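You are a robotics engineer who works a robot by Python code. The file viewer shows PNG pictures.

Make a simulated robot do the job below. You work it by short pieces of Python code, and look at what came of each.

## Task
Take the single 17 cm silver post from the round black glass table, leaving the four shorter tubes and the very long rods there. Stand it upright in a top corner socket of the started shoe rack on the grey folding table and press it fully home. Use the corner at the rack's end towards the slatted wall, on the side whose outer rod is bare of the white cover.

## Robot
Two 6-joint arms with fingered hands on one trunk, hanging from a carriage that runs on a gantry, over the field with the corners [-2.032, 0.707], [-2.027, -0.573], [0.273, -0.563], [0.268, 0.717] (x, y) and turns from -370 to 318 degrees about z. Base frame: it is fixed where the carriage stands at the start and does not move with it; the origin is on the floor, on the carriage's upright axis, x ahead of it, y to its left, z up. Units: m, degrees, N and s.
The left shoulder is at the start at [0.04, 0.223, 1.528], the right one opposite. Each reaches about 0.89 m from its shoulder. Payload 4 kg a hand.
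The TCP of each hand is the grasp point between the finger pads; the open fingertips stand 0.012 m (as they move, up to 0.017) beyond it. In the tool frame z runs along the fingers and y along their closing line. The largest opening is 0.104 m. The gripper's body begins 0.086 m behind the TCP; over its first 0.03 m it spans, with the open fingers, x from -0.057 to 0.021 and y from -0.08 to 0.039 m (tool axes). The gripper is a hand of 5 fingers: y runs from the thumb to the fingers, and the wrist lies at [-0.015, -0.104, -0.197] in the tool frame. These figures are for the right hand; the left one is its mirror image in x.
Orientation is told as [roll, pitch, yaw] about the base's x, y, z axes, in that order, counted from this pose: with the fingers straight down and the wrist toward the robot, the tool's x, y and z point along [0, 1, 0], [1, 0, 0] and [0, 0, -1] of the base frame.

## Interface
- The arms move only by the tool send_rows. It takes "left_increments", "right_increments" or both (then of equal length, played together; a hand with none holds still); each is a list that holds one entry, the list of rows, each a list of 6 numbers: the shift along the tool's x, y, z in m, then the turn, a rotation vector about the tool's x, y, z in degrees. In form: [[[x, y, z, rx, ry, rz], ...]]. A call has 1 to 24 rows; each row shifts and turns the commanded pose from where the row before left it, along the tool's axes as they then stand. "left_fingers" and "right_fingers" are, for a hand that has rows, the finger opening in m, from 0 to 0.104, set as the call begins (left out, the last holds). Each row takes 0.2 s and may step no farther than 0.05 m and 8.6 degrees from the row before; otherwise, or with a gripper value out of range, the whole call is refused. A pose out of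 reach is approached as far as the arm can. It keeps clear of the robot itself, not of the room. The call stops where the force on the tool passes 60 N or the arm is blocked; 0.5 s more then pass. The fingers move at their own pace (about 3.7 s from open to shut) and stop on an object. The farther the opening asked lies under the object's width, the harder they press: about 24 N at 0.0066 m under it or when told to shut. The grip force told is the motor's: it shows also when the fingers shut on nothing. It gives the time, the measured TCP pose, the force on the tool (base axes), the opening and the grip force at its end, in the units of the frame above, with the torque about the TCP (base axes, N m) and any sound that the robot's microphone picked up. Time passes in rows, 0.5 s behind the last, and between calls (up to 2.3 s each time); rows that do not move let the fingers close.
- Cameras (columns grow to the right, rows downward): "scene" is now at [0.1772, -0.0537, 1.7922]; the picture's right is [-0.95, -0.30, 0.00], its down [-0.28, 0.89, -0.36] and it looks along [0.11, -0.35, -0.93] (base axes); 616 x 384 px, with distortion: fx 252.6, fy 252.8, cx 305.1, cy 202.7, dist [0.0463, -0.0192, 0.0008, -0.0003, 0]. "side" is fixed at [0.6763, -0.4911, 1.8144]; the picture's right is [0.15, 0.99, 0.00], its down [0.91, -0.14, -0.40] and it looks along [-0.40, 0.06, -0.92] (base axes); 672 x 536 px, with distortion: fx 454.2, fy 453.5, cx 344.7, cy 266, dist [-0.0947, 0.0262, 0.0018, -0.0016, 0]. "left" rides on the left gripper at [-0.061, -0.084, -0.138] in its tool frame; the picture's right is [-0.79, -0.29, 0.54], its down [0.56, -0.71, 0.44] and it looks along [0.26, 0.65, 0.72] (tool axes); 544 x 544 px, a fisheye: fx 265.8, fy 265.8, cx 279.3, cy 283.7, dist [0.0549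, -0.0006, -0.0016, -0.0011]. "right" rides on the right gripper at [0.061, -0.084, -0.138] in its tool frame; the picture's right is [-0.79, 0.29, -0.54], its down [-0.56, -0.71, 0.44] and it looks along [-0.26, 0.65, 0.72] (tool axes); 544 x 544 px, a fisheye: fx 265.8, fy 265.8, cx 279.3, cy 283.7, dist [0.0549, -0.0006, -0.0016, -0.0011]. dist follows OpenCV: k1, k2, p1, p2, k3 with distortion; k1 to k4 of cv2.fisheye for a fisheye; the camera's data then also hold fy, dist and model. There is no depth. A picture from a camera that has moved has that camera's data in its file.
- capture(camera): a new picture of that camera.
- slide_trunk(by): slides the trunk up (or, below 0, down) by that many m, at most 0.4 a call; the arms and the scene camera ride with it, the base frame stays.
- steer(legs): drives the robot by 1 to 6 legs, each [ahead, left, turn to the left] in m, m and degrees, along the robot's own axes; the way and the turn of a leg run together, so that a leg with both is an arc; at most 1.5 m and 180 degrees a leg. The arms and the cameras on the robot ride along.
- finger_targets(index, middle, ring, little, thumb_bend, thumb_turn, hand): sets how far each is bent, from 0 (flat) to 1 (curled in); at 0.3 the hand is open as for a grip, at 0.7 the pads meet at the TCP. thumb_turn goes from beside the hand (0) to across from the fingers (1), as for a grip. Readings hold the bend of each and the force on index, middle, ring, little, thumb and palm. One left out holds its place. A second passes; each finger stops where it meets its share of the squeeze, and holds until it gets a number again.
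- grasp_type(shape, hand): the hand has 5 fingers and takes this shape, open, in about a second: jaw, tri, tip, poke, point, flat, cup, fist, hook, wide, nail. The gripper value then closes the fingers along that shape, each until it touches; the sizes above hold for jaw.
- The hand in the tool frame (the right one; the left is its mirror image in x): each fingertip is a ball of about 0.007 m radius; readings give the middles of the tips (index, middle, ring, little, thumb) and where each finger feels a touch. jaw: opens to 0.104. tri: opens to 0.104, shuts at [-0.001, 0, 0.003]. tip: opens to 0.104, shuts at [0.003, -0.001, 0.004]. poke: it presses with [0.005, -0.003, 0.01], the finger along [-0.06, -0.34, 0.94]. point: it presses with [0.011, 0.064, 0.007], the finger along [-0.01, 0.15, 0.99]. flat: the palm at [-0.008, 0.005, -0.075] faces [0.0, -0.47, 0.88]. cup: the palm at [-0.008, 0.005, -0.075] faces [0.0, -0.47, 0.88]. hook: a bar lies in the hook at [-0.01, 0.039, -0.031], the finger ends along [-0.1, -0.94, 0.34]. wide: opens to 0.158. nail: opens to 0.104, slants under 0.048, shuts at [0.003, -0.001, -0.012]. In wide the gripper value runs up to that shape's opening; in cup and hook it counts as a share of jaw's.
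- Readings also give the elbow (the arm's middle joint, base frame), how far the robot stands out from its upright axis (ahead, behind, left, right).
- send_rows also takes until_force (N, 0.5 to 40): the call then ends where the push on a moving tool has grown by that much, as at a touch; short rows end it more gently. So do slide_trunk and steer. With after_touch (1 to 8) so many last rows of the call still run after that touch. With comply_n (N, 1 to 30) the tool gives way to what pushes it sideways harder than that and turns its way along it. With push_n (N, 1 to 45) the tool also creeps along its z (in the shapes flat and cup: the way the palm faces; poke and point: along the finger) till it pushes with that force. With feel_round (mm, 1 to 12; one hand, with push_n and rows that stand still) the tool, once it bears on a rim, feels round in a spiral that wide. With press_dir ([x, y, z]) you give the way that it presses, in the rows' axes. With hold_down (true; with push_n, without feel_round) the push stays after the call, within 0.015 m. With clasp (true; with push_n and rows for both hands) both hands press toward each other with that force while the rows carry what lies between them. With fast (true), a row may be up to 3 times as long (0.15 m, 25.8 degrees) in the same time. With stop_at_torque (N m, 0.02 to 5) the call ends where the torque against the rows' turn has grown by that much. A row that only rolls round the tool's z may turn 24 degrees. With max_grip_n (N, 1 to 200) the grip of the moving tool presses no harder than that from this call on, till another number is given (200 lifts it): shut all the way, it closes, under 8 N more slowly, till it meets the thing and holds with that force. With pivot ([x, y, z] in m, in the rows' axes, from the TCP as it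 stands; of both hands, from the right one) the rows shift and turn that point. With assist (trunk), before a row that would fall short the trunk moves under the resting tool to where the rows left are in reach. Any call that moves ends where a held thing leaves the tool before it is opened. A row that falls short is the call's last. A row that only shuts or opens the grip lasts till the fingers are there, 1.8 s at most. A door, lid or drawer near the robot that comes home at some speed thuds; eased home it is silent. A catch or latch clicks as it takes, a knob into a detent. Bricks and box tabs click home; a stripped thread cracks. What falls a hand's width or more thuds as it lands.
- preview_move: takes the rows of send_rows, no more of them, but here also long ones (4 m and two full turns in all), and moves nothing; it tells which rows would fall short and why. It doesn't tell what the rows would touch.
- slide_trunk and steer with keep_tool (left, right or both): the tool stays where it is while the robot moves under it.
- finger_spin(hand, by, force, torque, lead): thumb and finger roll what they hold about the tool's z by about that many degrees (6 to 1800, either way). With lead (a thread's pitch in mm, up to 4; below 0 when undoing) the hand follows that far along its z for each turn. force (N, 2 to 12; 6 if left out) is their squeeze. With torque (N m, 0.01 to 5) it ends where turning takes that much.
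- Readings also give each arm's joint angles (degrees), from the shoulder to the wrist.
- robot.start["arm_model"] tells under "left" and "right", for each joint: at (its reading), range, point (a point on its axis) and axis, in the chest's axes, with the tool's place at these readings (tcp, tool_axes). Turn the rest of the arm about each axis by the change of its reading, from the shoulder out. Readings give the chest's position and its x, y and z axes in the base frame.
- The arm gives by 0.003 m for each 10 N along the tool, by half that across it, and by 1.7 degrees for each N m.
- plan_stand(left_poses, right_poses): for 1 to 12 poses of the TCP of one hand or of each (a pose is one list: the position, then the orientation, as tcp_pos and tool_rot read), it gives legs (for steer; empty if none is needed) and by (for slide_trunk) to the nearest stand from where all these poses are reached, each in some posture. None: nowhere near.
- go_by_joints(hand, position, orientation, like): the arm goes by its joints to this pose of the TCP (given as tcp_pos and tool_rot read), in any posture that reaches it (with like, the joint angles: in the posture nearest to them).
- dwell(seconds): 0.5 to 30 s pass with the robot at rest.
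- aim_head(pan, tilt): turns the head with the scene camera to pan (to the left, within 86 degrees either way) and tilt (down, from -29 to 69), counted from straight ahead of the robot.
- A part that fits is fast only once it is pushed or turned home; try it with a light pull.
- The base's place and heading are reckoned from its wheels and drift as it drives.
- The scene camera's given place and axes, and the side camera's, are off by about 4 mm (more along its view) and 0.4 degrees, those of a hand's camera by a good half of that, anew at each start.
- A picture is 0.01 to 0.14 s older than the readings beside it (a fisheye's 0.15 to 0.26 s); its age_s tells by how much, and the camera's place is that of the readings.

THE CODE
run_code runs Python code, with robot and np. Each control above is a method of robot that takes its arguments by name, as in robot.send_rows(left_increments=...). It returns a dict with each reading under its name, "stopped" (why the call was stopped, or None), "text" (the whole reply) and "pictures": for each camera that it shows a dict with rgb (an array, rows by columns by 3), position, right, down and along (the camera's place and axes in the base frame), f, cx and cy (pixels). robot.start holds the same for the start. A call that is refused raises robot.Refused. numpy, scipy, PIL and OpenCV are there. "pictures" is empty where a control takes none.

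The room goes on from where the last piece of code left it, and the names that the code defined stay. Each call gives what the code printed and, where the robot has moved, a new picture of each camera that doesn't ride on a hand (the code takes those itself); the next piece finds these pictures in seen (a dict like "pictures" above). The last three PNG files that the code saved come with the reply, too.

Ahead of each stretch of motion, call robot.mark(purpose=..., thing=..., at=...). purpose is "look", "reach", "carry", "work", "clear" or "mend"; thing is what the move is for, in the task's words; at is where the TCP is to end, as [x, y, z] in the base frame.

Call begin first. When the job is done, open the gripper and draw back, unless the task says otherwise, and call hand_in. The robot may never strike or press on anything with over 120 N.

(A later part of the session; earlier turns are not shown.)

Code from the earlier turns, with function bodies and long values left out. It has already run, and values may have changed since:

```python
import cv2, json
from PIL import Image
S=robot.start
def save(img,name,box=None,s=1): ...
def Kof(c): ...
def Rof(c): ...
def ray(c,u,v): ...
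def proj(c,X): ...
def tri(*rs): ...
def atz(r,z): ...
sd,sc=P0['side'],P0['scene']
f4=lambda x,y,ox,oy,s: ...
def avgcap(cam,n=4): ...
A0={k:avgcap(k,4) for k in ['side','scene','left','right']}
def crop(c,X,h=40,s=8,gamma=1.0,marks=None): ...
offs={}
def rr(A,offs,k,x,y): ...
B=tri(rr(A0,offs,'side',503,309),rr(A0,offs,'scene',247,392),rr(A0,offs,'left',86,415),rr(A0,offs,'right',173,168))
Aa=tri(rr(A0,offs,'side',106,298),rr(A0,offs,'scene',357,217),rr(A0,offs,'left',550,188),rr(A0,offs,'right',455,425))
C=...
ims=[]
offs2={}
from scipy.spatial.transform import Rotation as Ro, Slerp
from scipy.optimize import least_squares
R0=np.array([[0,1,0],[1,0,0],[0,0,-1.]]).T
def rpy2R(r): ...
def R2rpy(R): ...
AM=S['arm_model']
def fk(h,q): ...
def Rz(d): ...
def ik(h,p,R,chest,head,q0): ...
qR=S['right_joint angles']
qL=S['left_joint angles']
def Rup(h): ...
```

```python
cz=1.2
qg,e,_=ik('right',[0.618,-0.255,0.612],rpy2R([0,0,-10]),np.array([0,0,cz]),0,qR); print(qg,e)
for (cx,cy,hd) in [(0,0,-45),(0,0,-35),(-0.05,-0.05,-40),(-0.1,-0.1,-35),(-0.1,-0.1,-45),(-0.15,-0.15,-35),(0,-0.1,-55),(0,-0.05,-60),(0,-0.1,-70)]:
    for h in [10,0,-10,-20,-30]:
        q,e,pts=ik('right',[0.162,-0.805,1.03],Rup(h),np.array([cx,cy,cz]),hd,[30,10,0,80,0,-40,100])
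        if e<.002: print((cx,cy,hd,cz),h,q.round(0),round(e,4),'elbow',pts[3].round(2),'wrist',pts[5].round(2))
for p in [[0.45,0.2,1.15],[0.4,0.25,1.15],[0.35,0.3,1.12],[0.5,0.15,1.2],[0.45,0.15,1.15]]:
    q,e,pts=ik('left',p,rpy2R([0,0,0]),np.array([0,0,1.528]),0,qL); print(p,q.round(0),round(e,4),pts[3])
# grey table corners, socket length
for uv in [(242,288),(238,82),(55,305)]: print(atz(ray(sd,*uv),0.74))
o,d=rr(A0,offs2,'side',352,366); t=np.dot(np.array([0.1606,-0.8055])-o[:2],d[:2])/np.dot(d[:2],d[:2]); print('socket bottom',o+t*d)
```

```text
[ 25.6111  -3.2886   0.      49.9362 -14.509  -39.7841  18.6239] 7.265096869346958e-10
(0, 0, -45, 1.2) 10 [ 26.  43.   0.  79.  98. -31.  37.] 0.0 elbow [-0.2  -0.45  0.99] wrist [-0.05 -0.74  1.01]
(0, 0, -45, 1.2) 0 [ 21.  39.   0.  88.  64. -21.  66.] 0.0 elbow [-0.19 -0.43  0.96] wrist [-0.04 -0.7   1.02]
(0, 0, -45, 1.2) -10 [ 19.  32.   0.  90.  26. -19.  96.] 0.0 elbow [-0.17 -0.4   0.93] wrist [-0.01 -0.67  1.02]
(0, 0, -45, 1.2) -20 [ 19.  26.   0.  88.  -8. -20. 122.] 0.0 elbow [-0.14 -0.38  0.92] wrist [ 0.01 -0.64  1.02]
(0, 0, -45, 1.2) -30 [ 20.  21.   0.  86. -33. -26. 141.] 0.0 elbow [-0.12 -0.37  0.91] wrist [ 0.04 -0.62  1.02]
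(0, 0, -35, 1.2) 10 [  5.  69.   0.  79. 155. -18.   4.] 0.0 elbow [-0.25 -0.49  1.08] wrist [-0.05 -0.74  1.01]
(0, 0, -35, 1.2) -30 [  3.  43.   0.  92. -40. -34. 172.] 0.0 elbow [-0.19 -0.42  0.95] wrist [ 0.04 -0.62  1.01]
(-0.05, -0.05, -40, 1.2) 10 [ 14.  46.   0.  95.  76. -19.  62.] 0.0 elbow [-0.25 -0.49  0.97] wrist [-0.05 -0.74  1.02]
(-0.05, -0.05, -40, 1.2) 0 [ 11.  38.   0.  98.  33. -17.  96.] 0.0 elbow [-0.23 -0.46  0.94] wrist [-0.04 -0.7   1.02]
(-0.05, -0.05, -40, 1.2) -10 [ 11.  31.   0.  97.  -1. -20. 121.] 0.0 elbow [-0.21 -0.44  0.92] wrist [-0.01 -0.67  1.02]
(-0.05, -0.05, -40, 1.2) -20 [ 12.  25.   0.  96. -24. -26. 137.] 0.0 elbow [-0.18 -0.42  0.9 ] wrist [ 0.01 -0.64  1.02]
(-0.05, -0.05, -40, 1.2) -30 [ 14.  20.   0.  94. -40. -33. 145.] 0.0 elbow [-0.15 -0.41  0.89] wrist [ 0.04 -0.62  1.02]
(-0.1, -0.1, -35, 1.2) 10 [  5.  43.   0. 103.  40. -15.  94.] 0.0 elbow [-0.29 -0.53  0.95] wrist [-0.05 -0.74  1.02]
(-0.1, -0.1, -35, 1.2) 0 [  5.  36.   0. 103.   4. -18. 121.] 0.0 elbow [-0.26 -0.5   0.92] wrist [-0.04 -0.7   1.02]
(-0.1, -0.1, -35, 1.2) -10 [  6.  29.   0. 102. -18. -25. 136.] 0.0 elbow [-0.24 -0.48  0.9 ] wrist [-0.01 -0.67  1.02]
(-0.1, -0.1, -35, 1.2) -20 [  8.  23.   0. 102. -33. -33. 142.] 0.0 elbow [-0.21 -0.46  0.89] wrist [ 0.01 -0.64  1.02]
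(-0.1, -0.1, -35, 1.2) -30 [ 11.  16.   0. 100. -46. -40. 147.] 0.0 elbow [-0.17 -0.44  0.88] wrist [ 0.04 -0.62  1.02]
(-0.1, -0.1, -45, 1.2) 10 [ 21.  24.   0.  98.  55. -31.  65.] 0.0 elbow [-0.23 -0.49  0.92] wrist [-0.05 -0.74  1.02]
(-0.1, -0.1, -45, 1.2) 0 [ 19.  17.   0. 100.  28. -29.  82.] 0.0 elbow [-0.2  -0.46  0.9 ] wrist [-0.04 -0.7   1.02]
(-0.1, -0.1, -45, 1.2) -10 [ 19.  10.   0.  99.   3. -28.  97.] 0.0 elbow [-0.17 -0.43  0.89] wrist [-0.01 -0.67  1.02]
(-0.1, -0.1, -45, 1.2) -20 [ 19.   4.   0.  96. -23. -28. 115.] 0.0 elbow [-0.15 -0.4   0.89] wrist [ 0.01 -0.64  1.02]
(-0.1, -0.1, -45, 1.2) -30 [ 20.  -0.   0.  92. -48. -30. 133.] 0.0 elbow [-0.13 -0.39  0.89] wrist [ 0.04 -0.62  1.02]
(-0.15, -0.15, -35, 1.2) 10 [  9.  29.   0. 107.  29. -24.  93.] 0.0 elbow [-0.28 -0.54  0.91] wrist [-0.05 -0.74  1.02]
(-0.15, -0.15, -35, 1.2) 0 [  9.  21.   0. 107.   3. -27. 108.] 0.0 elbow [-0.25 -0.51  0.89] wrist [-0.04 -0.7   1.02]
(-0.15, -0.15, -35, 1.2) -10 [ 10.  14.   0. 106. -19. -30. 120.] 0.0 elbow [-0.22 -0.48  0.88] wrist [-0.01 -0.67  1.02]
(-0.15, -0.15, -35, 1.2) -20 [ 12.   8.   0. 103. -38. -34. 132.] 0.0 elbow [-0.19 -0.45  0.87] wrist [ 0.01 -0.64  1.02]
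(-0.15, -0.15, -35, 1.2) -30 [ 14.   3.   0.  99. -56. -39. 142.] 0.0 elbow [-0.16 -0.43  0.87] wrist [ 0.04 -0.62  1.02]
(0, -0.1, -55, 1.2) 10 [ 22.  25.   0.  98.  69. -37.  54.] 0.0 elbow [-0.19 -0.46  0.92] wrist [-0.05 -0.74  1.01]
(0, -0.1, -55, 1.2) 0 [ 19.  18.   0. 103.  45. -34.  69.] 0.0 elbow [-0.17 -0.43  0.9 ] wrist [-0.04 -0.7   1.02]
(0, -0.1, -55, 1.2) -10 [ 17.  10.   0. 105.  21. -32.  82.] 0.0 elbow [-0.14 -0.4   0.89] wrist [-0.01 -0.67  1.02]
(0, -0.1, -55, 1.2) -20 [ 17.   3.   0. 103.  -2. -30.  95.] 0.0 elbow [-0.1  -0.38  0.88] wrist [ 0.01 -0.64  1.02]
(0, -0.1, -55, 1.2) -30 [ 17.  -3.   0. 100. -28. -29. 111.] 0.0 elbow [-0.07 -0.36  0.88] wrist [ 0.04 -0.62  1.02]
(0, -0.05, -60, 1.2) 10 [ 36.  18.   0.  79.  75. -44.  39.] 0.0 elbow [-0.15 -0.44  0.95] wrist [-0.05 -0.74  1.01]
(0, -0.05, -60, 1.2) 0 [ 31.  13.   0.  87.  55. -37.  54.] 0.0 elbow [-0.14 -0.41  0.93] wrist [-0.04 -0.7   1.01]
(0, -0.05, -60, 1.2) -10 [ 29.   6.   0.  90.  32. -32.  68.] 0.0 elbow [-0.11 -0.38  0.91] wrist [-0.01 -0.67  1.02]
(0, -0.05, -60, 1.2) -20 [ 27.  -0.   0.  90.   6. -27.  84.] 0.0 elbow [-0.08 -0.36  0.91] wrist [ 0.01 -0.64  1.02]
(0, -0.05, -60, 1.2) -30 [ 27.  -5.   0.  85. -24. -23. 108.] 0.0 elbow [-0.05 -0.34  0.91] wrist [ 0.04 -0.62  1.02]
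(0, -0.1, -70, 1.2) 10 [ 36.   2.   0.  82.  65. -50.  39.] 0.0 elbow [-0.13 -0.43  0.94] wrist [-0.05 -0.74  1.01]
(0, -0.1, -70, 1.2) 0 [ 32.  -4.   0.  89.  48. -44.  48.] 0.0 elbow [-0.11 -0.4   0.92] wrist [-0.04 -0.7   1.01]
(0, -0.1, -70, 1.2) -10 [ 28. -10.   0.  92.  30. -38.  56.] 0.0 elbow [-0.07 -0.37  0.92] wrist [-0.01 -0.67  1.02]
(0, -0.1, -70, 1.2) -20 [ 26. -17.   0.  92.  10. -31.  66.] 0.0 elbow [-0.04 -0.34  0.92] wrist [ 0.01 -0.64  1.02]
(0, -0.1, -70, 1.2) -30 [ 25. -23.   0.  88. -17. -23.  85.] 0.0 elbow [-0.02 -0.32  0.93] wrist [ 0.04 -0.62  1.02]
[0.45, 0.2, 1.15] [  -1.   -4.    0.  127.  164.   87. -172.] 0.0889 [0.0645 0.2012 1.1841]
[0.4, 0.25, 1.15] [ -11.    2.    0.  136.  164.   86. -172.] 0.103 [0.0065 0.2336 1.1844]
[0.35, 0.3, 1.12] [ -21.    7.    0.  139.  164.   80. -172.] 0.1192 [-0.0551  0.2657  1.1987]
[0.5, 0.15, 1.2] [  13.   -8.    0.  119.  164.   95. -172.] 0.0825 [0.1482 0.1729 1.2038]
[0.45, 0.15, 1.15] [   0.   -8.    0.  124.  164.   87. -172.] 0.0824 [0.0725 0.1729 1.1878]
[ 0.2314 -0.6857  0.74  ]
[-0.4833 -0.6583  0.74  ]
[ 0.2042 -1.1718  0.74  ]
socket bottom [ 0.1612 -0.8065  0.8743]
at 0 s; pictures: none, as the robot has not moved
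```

```python
last=S
def pose(h='right',r=None):
    r=r or last; return np.array(r[h+'_tcp_pos']),rpy2R(r[h+'_tool_rot'])
def ease(n):
    t=np.arange(1,n+1)/n; return 0.5-0.5*np.cos(np.pi*t)
def rows_from(p,R,poses):
    rows=[]
    for p2,R2 in poses:
        rows.append([float(x) for x in np.r_[R.T@(p2-p),Ro.from_matrix(R.T@R2).as_rotvec(degrees=True)]]); p,R=p2,R2
    return rows
def line(p,R,p2,R2,n):
    rv=Ro.from_matrix(R.T@R2).as_rotvec(); p2=np.array(p2,float)
    return [(p+(p2-p)*s,R@Ro.from_rotvec(rv*s).as_matrix()) for s in ease(n)]
def show(r,h='right'):
    global last; last=r
    print('stopped:',r['stopped'])
    for k in r:
        if k.startswith(h) or k in('time_s','robot x, y, heading','chest position') or (not k.startswith(('left','right')) and k not in S): print(' ',k,r[k])
qLp=np.array([15,0,0,100,152.7,60,-161.1])
ch=np.array(S['chest position'])
Lp=[(fk('left',np.array(qL)+(qLp-qL)*s)[0]+ch,Ro.from_matrix(fk('left',np.array(qL)+(qLp-qL)*s)[1]).as_matrix()) for s in ease(12)]
print(Lp[-1][0],R2rpy(Lp[-1][1]))
Lrows=rows_from(*pose('left'),Lp)
Rrows=rows_from(*pose(),line(*pose(),[0.616,-0.256,1.015],rpy2R([0,0,-10]),12))
print(np.abs(np.array(Lrows)).max(0),np.abs(np.array(Rrows)).max(0))
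print(robot.preview_move(left_increments=[Lrows],right_increments=[Rrows])['text'])
```

```text
[0.6222 0.2376 1.1419] [  9.0414 -23.3265  18.7748]
[0.0392 0.0109 0.0183 2.8807 1.6475 2.8682] [0.0178 0.0336 0.0094 0.0011 0.0129 1.307 ]
every row is in reach
left fingertips at the last pose, as now bent (base frame): [[0.677, 0.245, 1.161], [0.67, 0.265, 1.164], [0.661, 0.283, 1.171], [0.643, 0.299, 1.189], [0.571, 0.22, 1.118]]
right fingertips at the last pose, as now bent (base frame): [[0.675, -0.256, 1.013], [0.673, -0.277, 1.012], [0.669, -0.297, 1.016], [0.661, -0.32, 1.034], [0.558, -0.246, 1.014]]
at 0 s; pictures: scene, side
```

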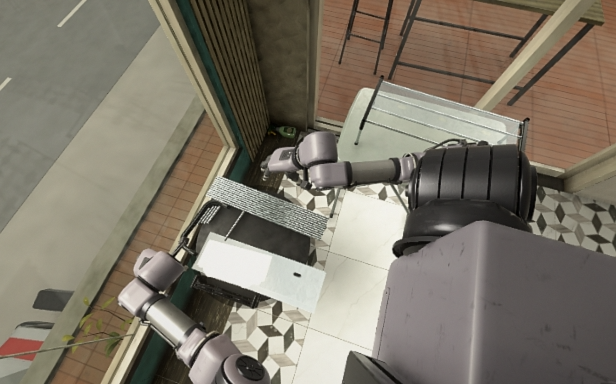

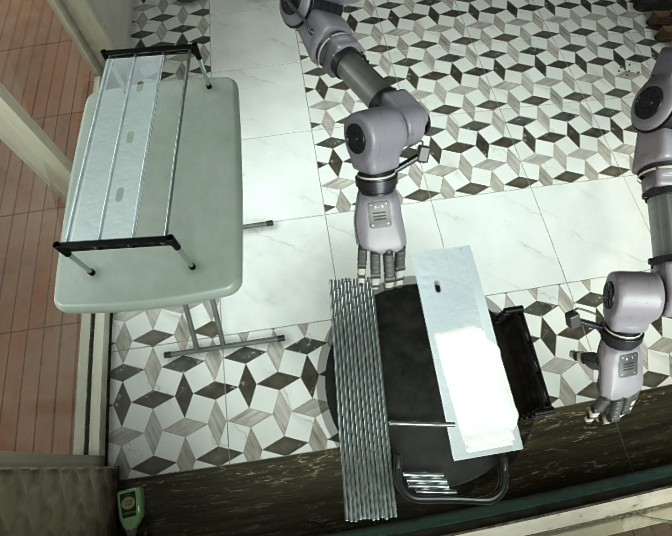

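```python
print('handle tip',tri(rr(A0,offs,'side',158,487),rr(A0,offs,'right',515,290),rr(A0,offs,'left',365,20)))
print('frames',tri(ray(A0['left'],*f4(690,790,0,0,2)),ray(A0['right'],*f4(192,392,0,0,2)),ray(sd,*f4(972,720,310,230,4))))
robot.mark(purpose='reach',thing='17 cm silver post',at=[0.616,-0.256,0.612])
r=robot.send_rows(left_increments=[Lrows],right_increments=[Rrows],right_fingers=0.04)
show(r); print(r['left_tcp_pos'],r['pictures'].keys())
A1={k:avgcap(k,3) for k in ['right']}
save(A1['right']['rgb'],'a.png',None,2)
```

```text
handle tip (array([ 0.6779, -0.3573,  0.5996]), [0.0014666595038242808, 0.0022574168684733457, 0.00279217531632039])
frames (array([0.643 , 0.0282, 0.6813]), [0.0036100260565522617, 0.0014640797596500055, 0.002824776608581536])
stopped: None
  time_s 2.9
  right_tcp_pos [0.6153, -0.2579, 1.0161]
  right_tool_rot [0.0, 0.2, -10.1]
  right_ft_force [0.0, -0.7, 0.4]
  right_ft_torque [0.04, 0.0, 0.01]
  right_width 0.0405
  right_grasp_force 0.1
  right_shape jaw
  right_bend [0.54, 0.55, 0.54, 0.54, 0.54, 1.0]
  right_finger forces [0.0, 0.0, 0.1, 0.0, 0.0, 0.1]
  right_fingertips [[0.0076, 0.027, 0.0036], [-0.0099, 0.0271, 0.0039], [-0.0281, 0.0285, 0.0003], [-0.0499, 0.028, -0.0121], [0.0, -0.0261, 0.0035]]
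  right_joint angles [22.8, -3.7, 0.0, 69.3, -11.6, -56.2, 13.8]
  right_elbow [0.2009, -0.2025, 1.224]
  right joints allow a turn about the tool's z of [80.0, -80.0]
  the left upper arm leant on something, up to 10 N 
  robot x, y, heading [0.0026, -0.0008, 0.1]
  chest position [-0.0004, -0.0012, 1.5289]
[0.6212, 0.237, 1.1427] dict_keys([])
at 3 s; pictures: scene, side, a.png
```

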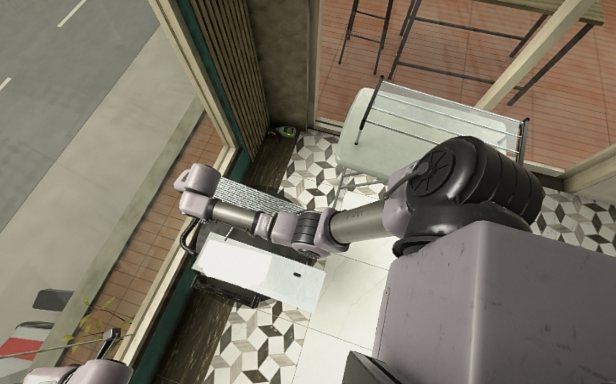

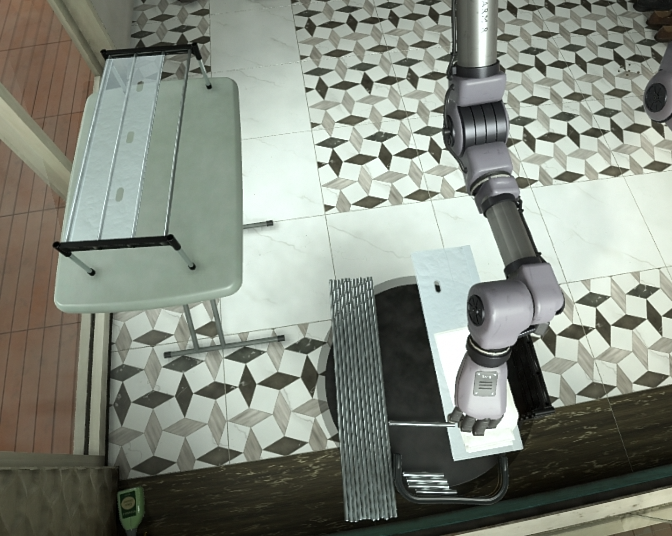

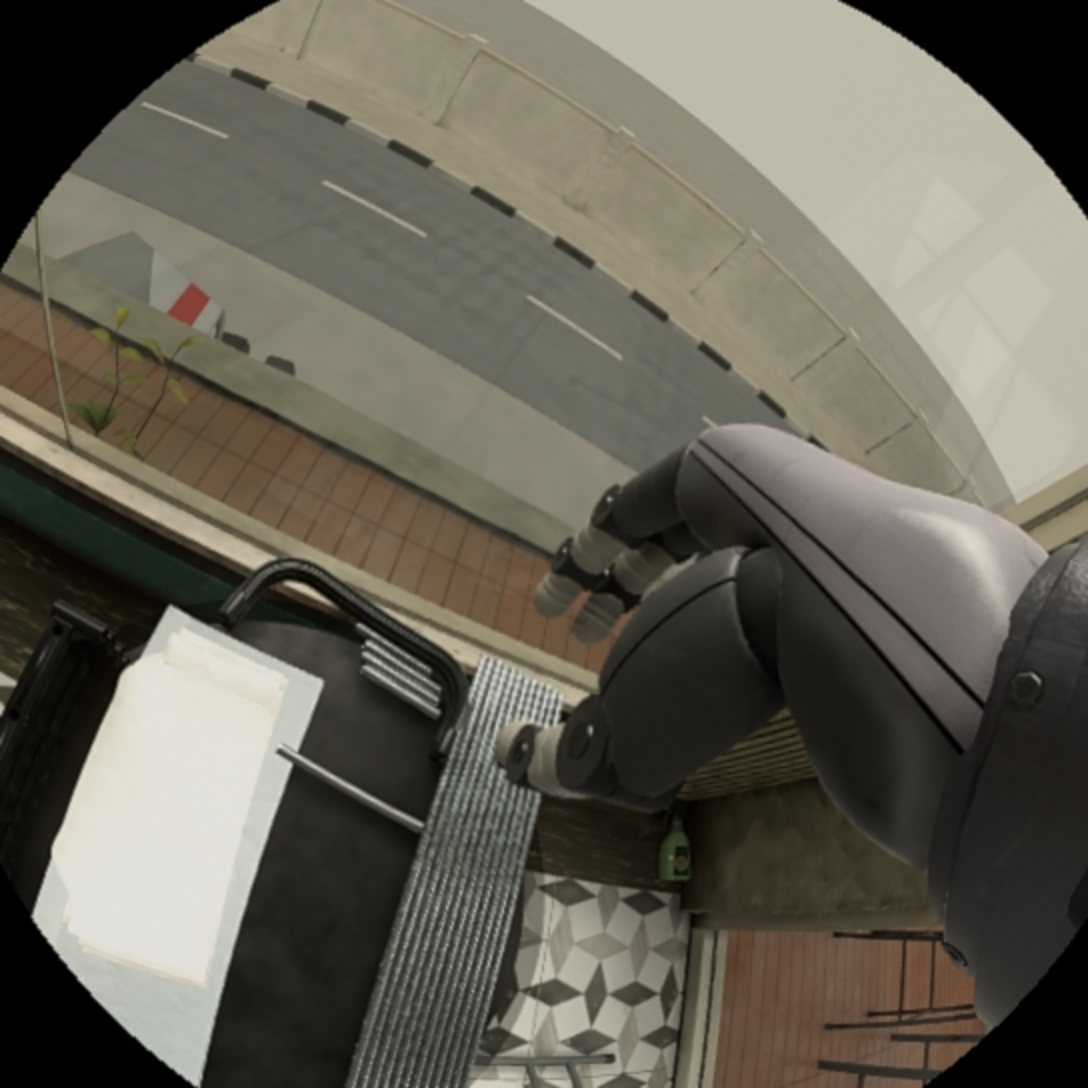

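```python
print(r['text'][-700:])
r=robot.slide_trunk(by=-0.33)
show(r); print(r['left_tcp_pos'],r['left_ft_force'],r['left_joint angles'])
A2={k:avgcap(k,3) for k in ['right','scene','side','left']}
save(A2['right']['rgb'],'a.png',None,2)
ims=[];offs3={}
for k,c,h,s in [('1',A1['right'],50,6),('2',A2['right'],100,3)]:
    im,o=crop(c,[0.613,-0.275,0.606],h,s,0.8); ims.append(im); offs3[k]=o
Image.fromarray(np.hstack(ims)).save('b.png'); print(offs3)
```

```text
ight_fingertips: [[0.0076, 0.027, 0.0036], [-0.0099, 0.0271, 0.0039], [-0.0281, 0.0285, 0.0003], [-0.0499, 0.028, -0.0121], [0.0, -0.0261, 0.0035]]
right_joint angles: [22.8, -3.7, 0.0, 69.3, -11.6, -56.2, 13.8]
right_elbow: [0.2009, -0.2025, 1.224]
left joints allow a turn about the tool's z of: [10.0, -150.0]
right joints allow a turn about the tool's z of: [80.0, -80.0]
the left upper arm leant on something, up to 10 N
trunk travel left (down, up): [-0.701, 0.099]
robot x, y, heading: [0.0026, -0.0008, 0.1]
stands out: [0.689, 0.094, 0.308, 0.324]
chest position: [-0.0004, -0.0012, 1.5289]
chest axes: [[1.0, 0.0, 0.0], [0.0, 1.0, -0.0001], [0.0, 0.0001, 1.0]]
head pan, tilt: [-72.2, 68.8]
stopped: None
  time_s 7.5
  right_tcp_pos [0.6155, -0.2573, 0.6871]
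  right_tool_rot [0.0, 0.1, -10.1]
  right_ft_force [0.6, -0.2, 0.1]
  right_ft_torque [-0.02, 0.01, 0.0]
  right_width 0.0405
  right_grasp_force 0.0
  right_shape jaw
  right_bend [0.54, 0.55, 0.54, 0.54, 0.54, 1.0]
  right_finger forces [0.0, 0.0, 0.0, 0.1, 0.0, 0.1]
  right_fingertips [[0.0076, 0.027, 0.0036], [-0.0099, 0.0271, 0.0039], [-0.0281, 0.0285, 0.0003], [-0.0499, 0.028, -0.0121], [0.0, -0.0261, 0.0035]]
  right_joint angles [22.7, -3.7, 0.0, 69.4, -11.7, -56.1, 13.8]
  right_elbow [0.2032, -0.2005, 0.8939]
  robot x, y, heading [0.0026, -0.0008, 0.1]
  chest position [-0.0, 0.0006, 1.1995]
[0.6223, 0.2365, 0.8144] [0.3, 0.7, -0.2] [15.0, -0.3, 0.0, 100.6, 152.6, 60.7, -161.2]
{'1': (122, 346, 6), '2': (144, 270, 3)}
at 7 s; pictures: scene, side, a.png, b.png
```

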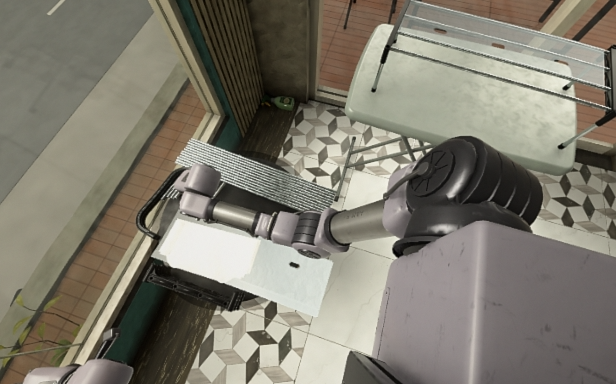

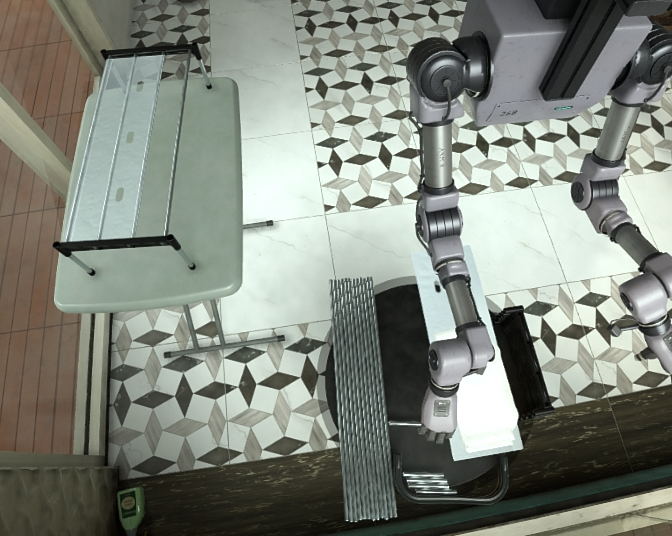

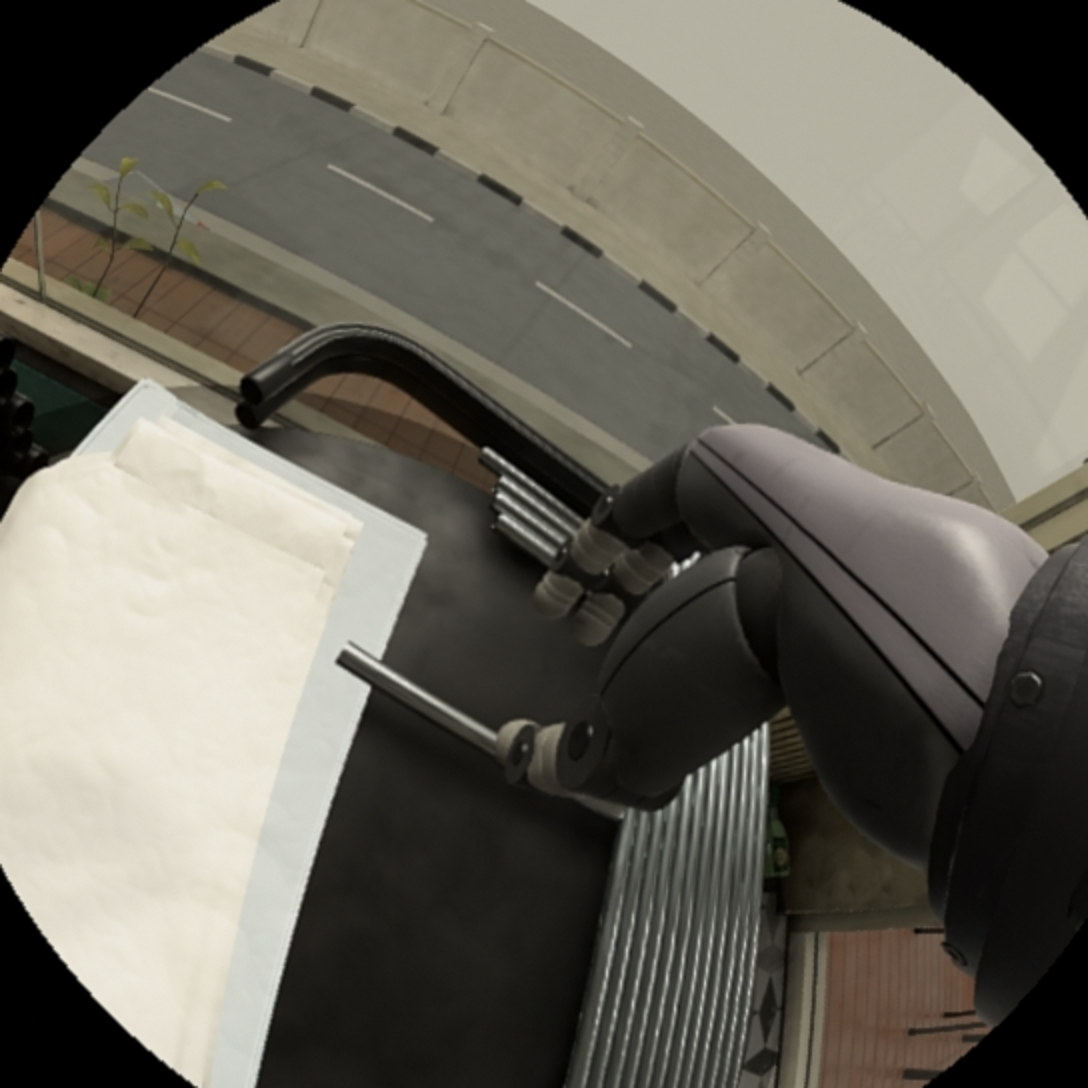

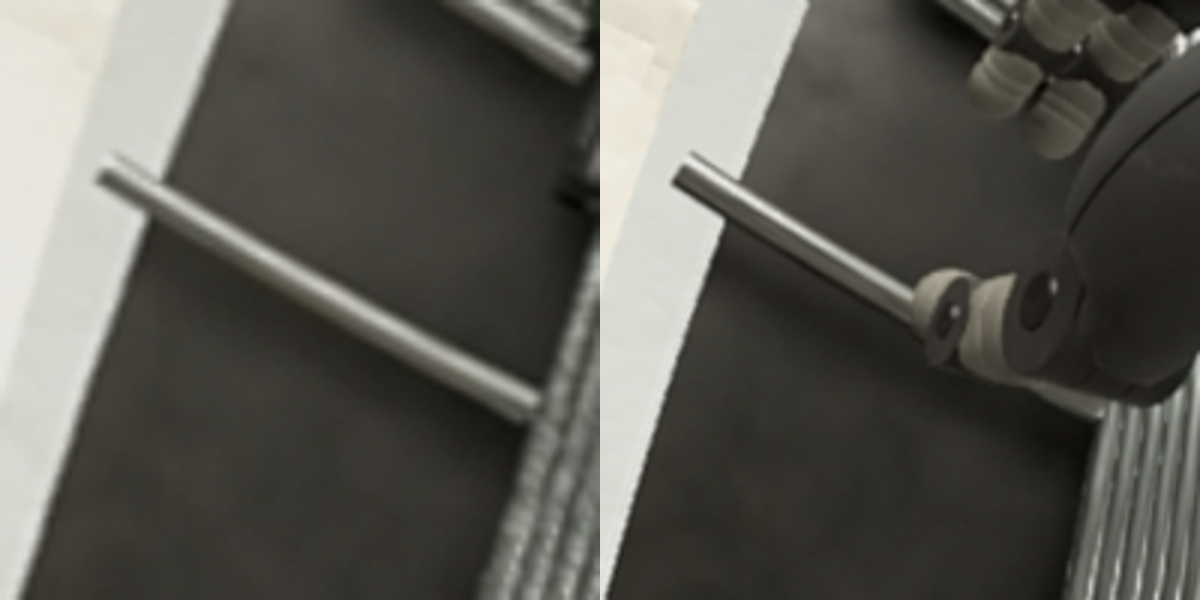

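```python
AA={'1':A1['right'],'2':A2['right']}
B=tri(rr(A0,offs,'right',173,168),rr(AA,offs3,'1',103,166),rr(AA,offs3,'2',82,167));print('B',B)
print('B+left',tri(rr(A0,offs,'right',173,168),rr(AA,offs3,'1',103,166),rr(AA,offs3,'2',82,167),rr(A0,offs,'left',86,415)))
Aa=tri(rr(A0,offs,'right',455,425),rr(AA,offs3,'1',535,408),rr(A0,offs,'left',550,188));print('A',Aa,np.linalg.norm(Aa[0]-B[0]))
print('C',tri(rr(A0,offs,'right',307,80),ray(A1['right'],*f4(323,679,0,0,2)),ray(A2['right'],*f4(427,535,0,0,2))))
for z in [0.600,0.603,0.606,0.609]:
    print(z,atz(rr(AA,offs3,'2',82,167),z),atz(rr(AA,offs3,'2',310,310),z),atz(rr(AA,offs3,'1',103,166),z),atz(rr(AA,offs3,'1',535,408),z))
d1=rr(AA,offs3,'2',92,150)[1];d2=rr(AA,offs3,'2',71,184)[1]
print('diam',np.arccos(d1@d2)*np.linalg.norm(B[0]-A2['right']['position']))
im,o=crop(A2['scene'],[0.162,-0.805,0.88],40,8,0.6); Image.fromarray(im).save('a.png'); print(o)
save(A2['left']['rgb'],'b.png',None,2)
```

```text
B (array([ 0.6342, -0.1984,  0.594 ]), [0.0019541607848301773, 0.0020439129999160915, 0.0025061216987635076])
B+left (array([ 0.6309, -0.199 ,  0.6008]), [0.0015233558414735197, 0.004277980380065741, 0.001260439830353925, 0.002825413969221298])
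A (array([ 0.5996, -0.3633,  0.6045]), [0.0016985035785037253, 0.004862567510782362, 0.0053969598124389215]) 0.16875400261970488
C (array([ 0.7236, -0.2186,  0.581 ]), [0.0020683634752594908, 0.0013694168407110939, 0.003146338928540004])
0.6 [ 0.63   -0.1996  0.6   ] [ 0.6136 -0.2804  0.6   ] [ 0.6353 -0.1985  0.6   ] [ 0.6047 -0.3632  0.6   ]
0.603 [ 0.6288 -0.1994  0.603 ] [ 0.6127 -0.2791  0.603 ] [ 0.6348 -0.1984  0.603 ] [ 0.6044 -0.3622  0.603 ]
0.606 [ 0.6277 -0.1991  0.606 ] [ 0.6118 -0.2778  0.606 ] [ 0.6343 -0.1983  0.606 ] [ 0.604  -0.3612  0.606 ]
0.609 [ 0.6265 -0.1989  0.609 ] [ 0.6108 -0.2765  0.609 ] [ 0.6338 -0.1982  0.609 ] [ 0.6037 -0.3602  0.609 ]
diam 0.012080646918181358
(343, 18, 8)
at 7 s; pictures: a.png, b.png
```

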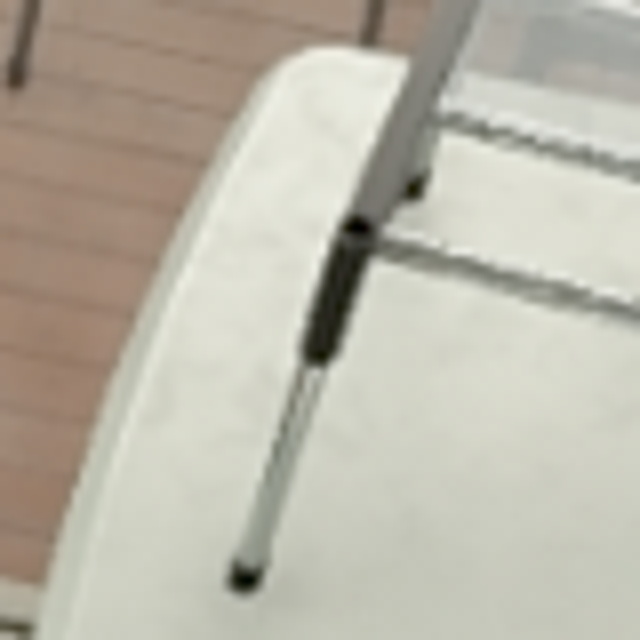

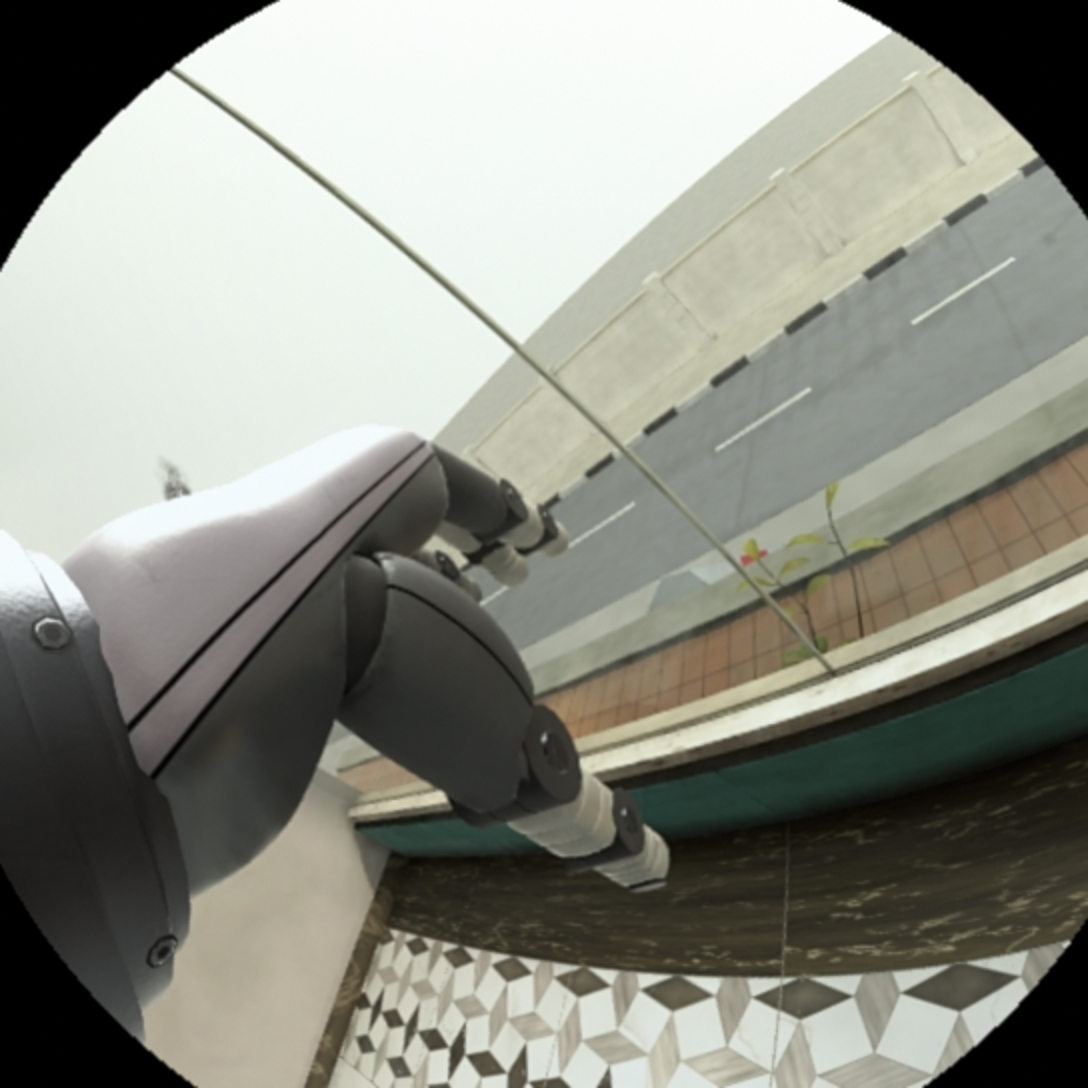

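```python
robot.mark(purpose='reach',thing='17 cm silver post',at=[0.620,-0.2565,0.602])
p,R=pose(); Rg=rpy2R([0,0,-10.8])
ps=[]
for s in np.arange(1,14)/13:
    ps.append((p+(np.array([0.620,-0.2565,0.620])-p)*s,rpy2R([0,0,-10.1-0.7*s])))
for z in [0.616,0.613,0.610,0.608,0.606,0.604,0.602,0.600,0.598,0.596,0.593]: ps.append((np.array([0.620,-0.2565,z]),Rg))
r=robot.send_rows(right_increments=[rows_from(p,R,ps)],right_fingers=0.030,until_force=2.5)
show(r)
A3={k:avgcap(k,3) for k in ['right']}
save(A3['right']['rgb'],'a.png',None,2)
im,o3=crop(A3['right'],pose()[0],100,5,0.8); Image.fromarray(im).save('b.png'); print(o3)
```

```text
stopped: stopped in row 24 (right hand): the force on the tool changed by as much as was asked; the commanded pose now lies on the row's line, as far along as the tool got
  time_s 13.2
  right_tcp_pos [0.6203, -0.2554, 0.5917]
  right_tool_rot [-0.1, -0.2, -10.5]
  right_ft_force [0.8, 0.4, 0.5]
  right_ft_torque [-0.01, 0.01, 0.03]
  right_width 0.0314
  right_grasp_force 0.0
  right_shape jaw
  right_bend [0.59, 0.58, 0.58, 0.58, 0.57, 1.0]
  right_finger forces [0.2, 0.1, 0.0, 0.0, 0.2, 0.0]
  right_fingertips [[0.0071, 0.022, 0.0041], [-0.0097, 0.021, 0.0039], [-0.0273, 0.0229, 0.0], [-0.0471, 0.0236, -0.012], [0.0001, -0.0233, 0.0024]]
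  right_touch [[0.0125, 0.0226, 0.012], None, None, None, None]
  right_joint angles [27.8, -3.1, 0.0, 42.1, -16.9, -34.3, 21.9]
  right_elbow [0.2313, -0.2058, 0.9104]
  right joints allow a turn about the tool's z of [40.0, -50.0]
  robot x, y, heading [0.0026, -0.0008, 0.1]
  chest position [-0.0, 0.0006, 1.1995]
  stopped in row 24 (right hand) the force on the tool changed by as much as was asked; the commanded pose now lies on the row's line, as far along as the tool got
(173, 236, 5)
at 13 s; pictures: scene, side, a.png, b.png
```

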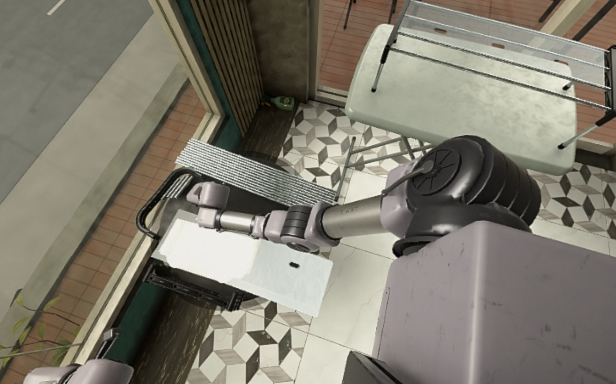

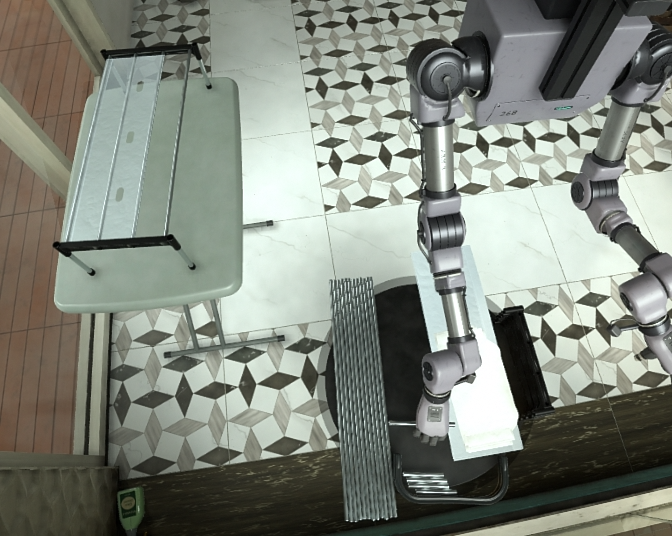

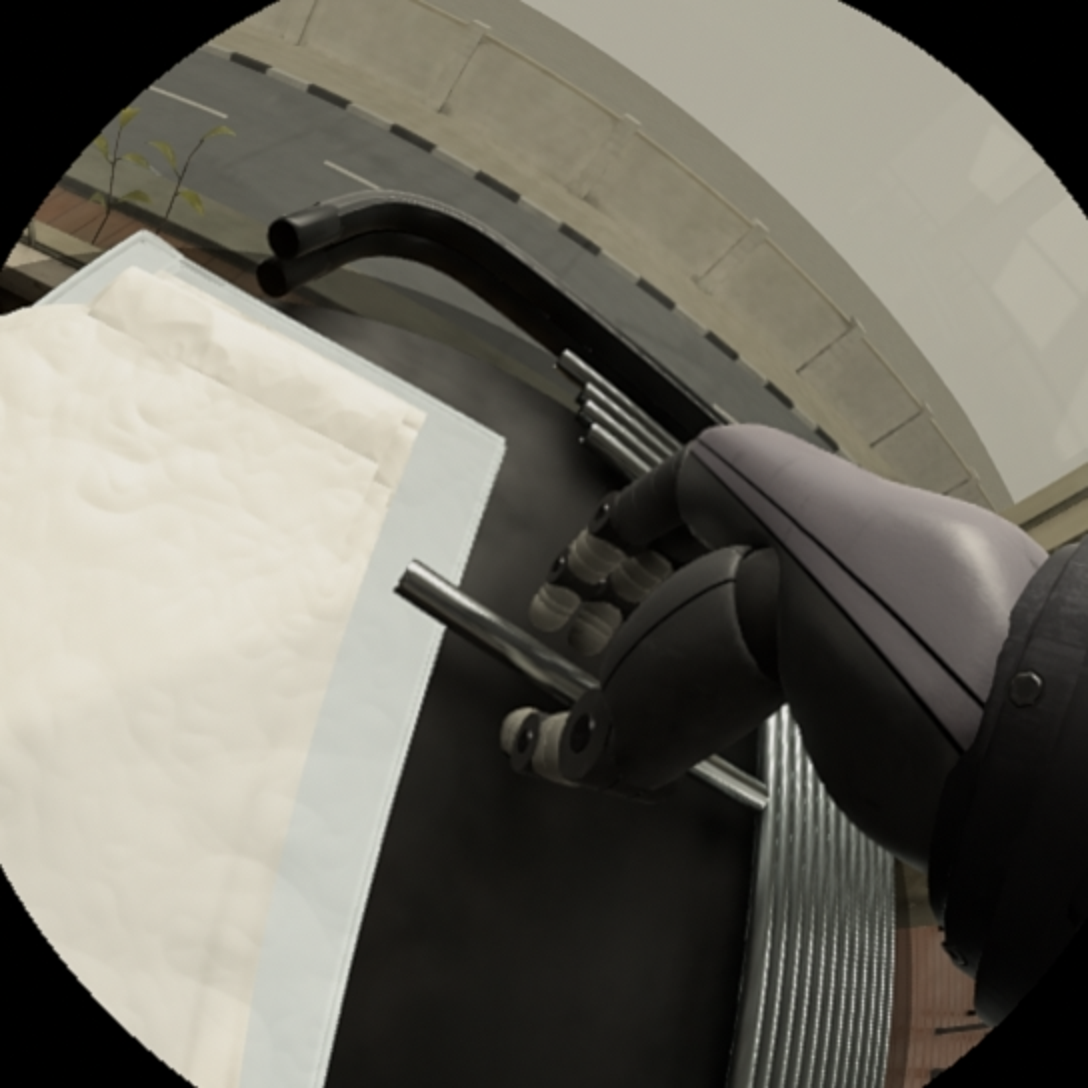

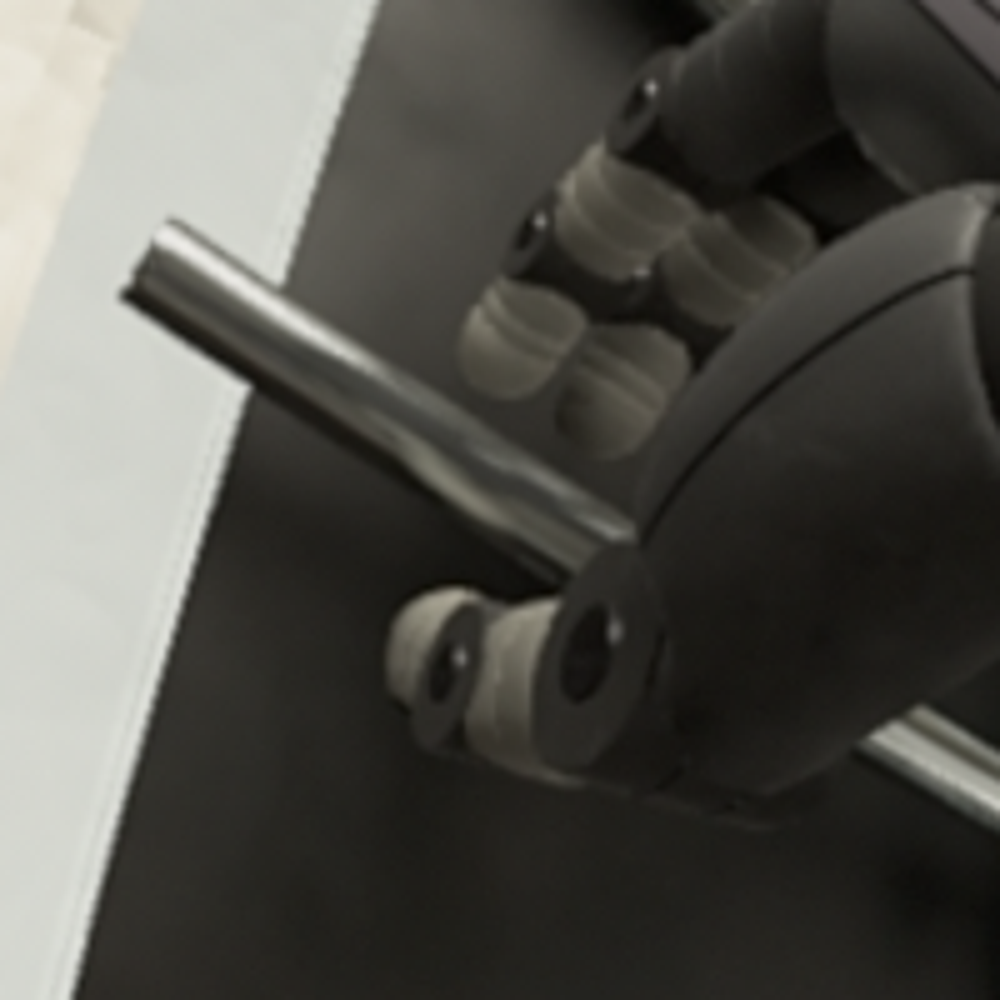

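```python
p,R=pose(); c=A3['right']
rB=ray(c,*f4(146,256,*o3)); rA=ray(c,*f4(765,799,0,0,2)); rM=ray(c,*f4(590,550,*o3))
B=tri(rr(A0,offs,'right',173,168),rr(AA,offs3,'1',103,166),rr(AA,offs3,'2',82,167),rB);print(B, R.T@(B[0]-p))
print(tri(rr(AA,offs3,'2',82,167),rB))
print('C',tri(ray(A2['right'],*f4(427,535,0,0,2)),ray(c,*f4(505,440,0,0,2))))
for z in [0.586,0.588,0.590,0.592]:
    print(z,[R.T@(atz(x,z)-p) for x in (rB,rM,rA)])
tips=np.array(last['right_fingertips'])@R.T+p
ax=np.array([[x,0,0.004] for x in np.arange(-0.11,0.061,0.01)])@R.T+p
im,o=crop(c,p+R@np.array([-0.02,0,0]),110,5,0.7,np.vstack([tips,ax])); Image.fromarray(im).save('b.png')
```

```text
(array([ 0.6339, -0.1992,  0.5926]), [0.002996184220501279, 0.0026053477094757664, 0.0014752563554533814, 0.0032087777452966624]) [ 0.0578  0.0032 -0.001 ]
(array([ 0.6343, -0.2013,  0.588 ]), [0.0007562416104165241, 0.0007562416104164887])
C (array([ 0.7205, -0.2213,  0.5806]), [0.000925686757342234, 0.0009256867573422556])
0.586 [array([0.055 , 0.0051, 0.0056]), array([-0.0167,  0.0041,  0.0057]), array([-0.1191,  0.0046,  0.0059])]
0.588 [array([0.055 , 0.0038, 0.0036]), array([-0.0157,  0.0029,  0.0037]), array([-0.1166,  0.0033,  0.0039])]
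0.59 [array([0.0551, 0.0026, 0.0016]), array([-0.0146,  0.0017,  0.0017]), array([-0.1141,  0.0021,  0.0019])]
0.592 [array([ 0.0551,  0.0013, -0.0004]), array([-0.0135,  0.0004, -0.0003]), array([-0.1116,  0.0009, -0.0001])]
at 13 s; pictures: b.png
```

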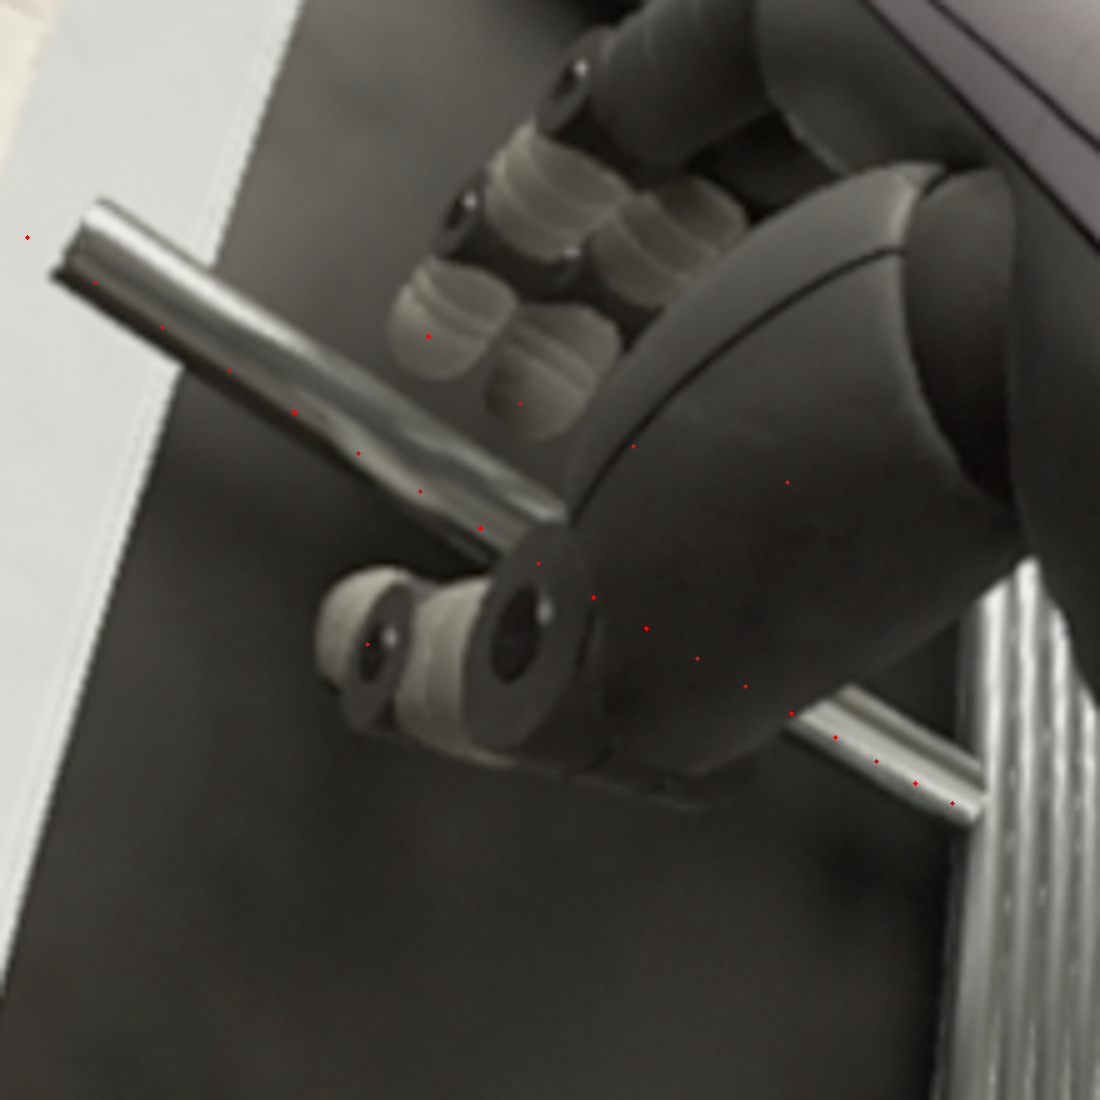

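```python
Z=[0,0,0,0,0,0]
r=robot.send_rows(right_increments=[[[0,0.0018,0,0,0,0],[0,0.0014,0,0,0,0]]+[Z]*6],right_fingers=0.0)
show(r)
A4={k:avgcap(k,3) for k in ['right']}
def handview(c,name='b.png'):
    p,R=pose()
    tips=np.array(last['right_fingertips'])@R.T+p
    ax=np.array([[x,0,0.004] for x in np.arange(-0.11,0.061,0.01)])@R.T+p
    im,o=crop(c,p+R@np.array([-0.02,0,0]),110,5,0.7,np.vstack([tips,ax])); Image.fromarray(im).save(name); return o
print(handview(A4['right']))
```

```text
stopped: None
  time_s 15.3
  right_tcp_pos [0.6238, -0.2572, 0.5928]
  right_tool_rot [-0.1, -0.2, -10.4]
  right_ft_force [0.4, 0.0, 2.0]
  right_mean force [0.15, -0.2, 0.78]
  right_ft_torque [0.0, 0.01, 0.01]
  right_width 0.0043
  right_grasp_force 24.7
  right_shape jaw
  right_bend [0.69, 0.7, 0.7, 0.71, 0.65, 1.0]
  right_finger forces [12.5, 5.9, 3.3, 0.0, 21.2, 0.0]
  right_fingertips [[0.0061, 0.007, 0.0038], [-0.0102, 0.0064, 0.0039], [-0.0261, 0.0047, 0.0007], [-0.0444, 0.0048, -0.0117], [0.0003, -0.013, 0.002]]
  right_touch [[0.0072, 0.0042, 0.0037], [-0.0105, 0.0025, 0.0055], [-0.026, 0.0002, 0.0031], None, [-0.0001, -0.0084, 0.0033]]
  right_joint angles [28.8, -3.0, 0.0, 40.5, -16.9, -33.7, 22.0]
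  right_elbow [0.2304, -0.2061, 0.9094]
  right joints allow a turn about the tool's z of [40.0, -50.0]
  robot x, y, heading [0.0026, -0.0008, 0.1]
  chest position [0.0001, 0.0005, 1.1995]
(186, 242, 5)
at 15 s; pictures: scene, side, b.png
```

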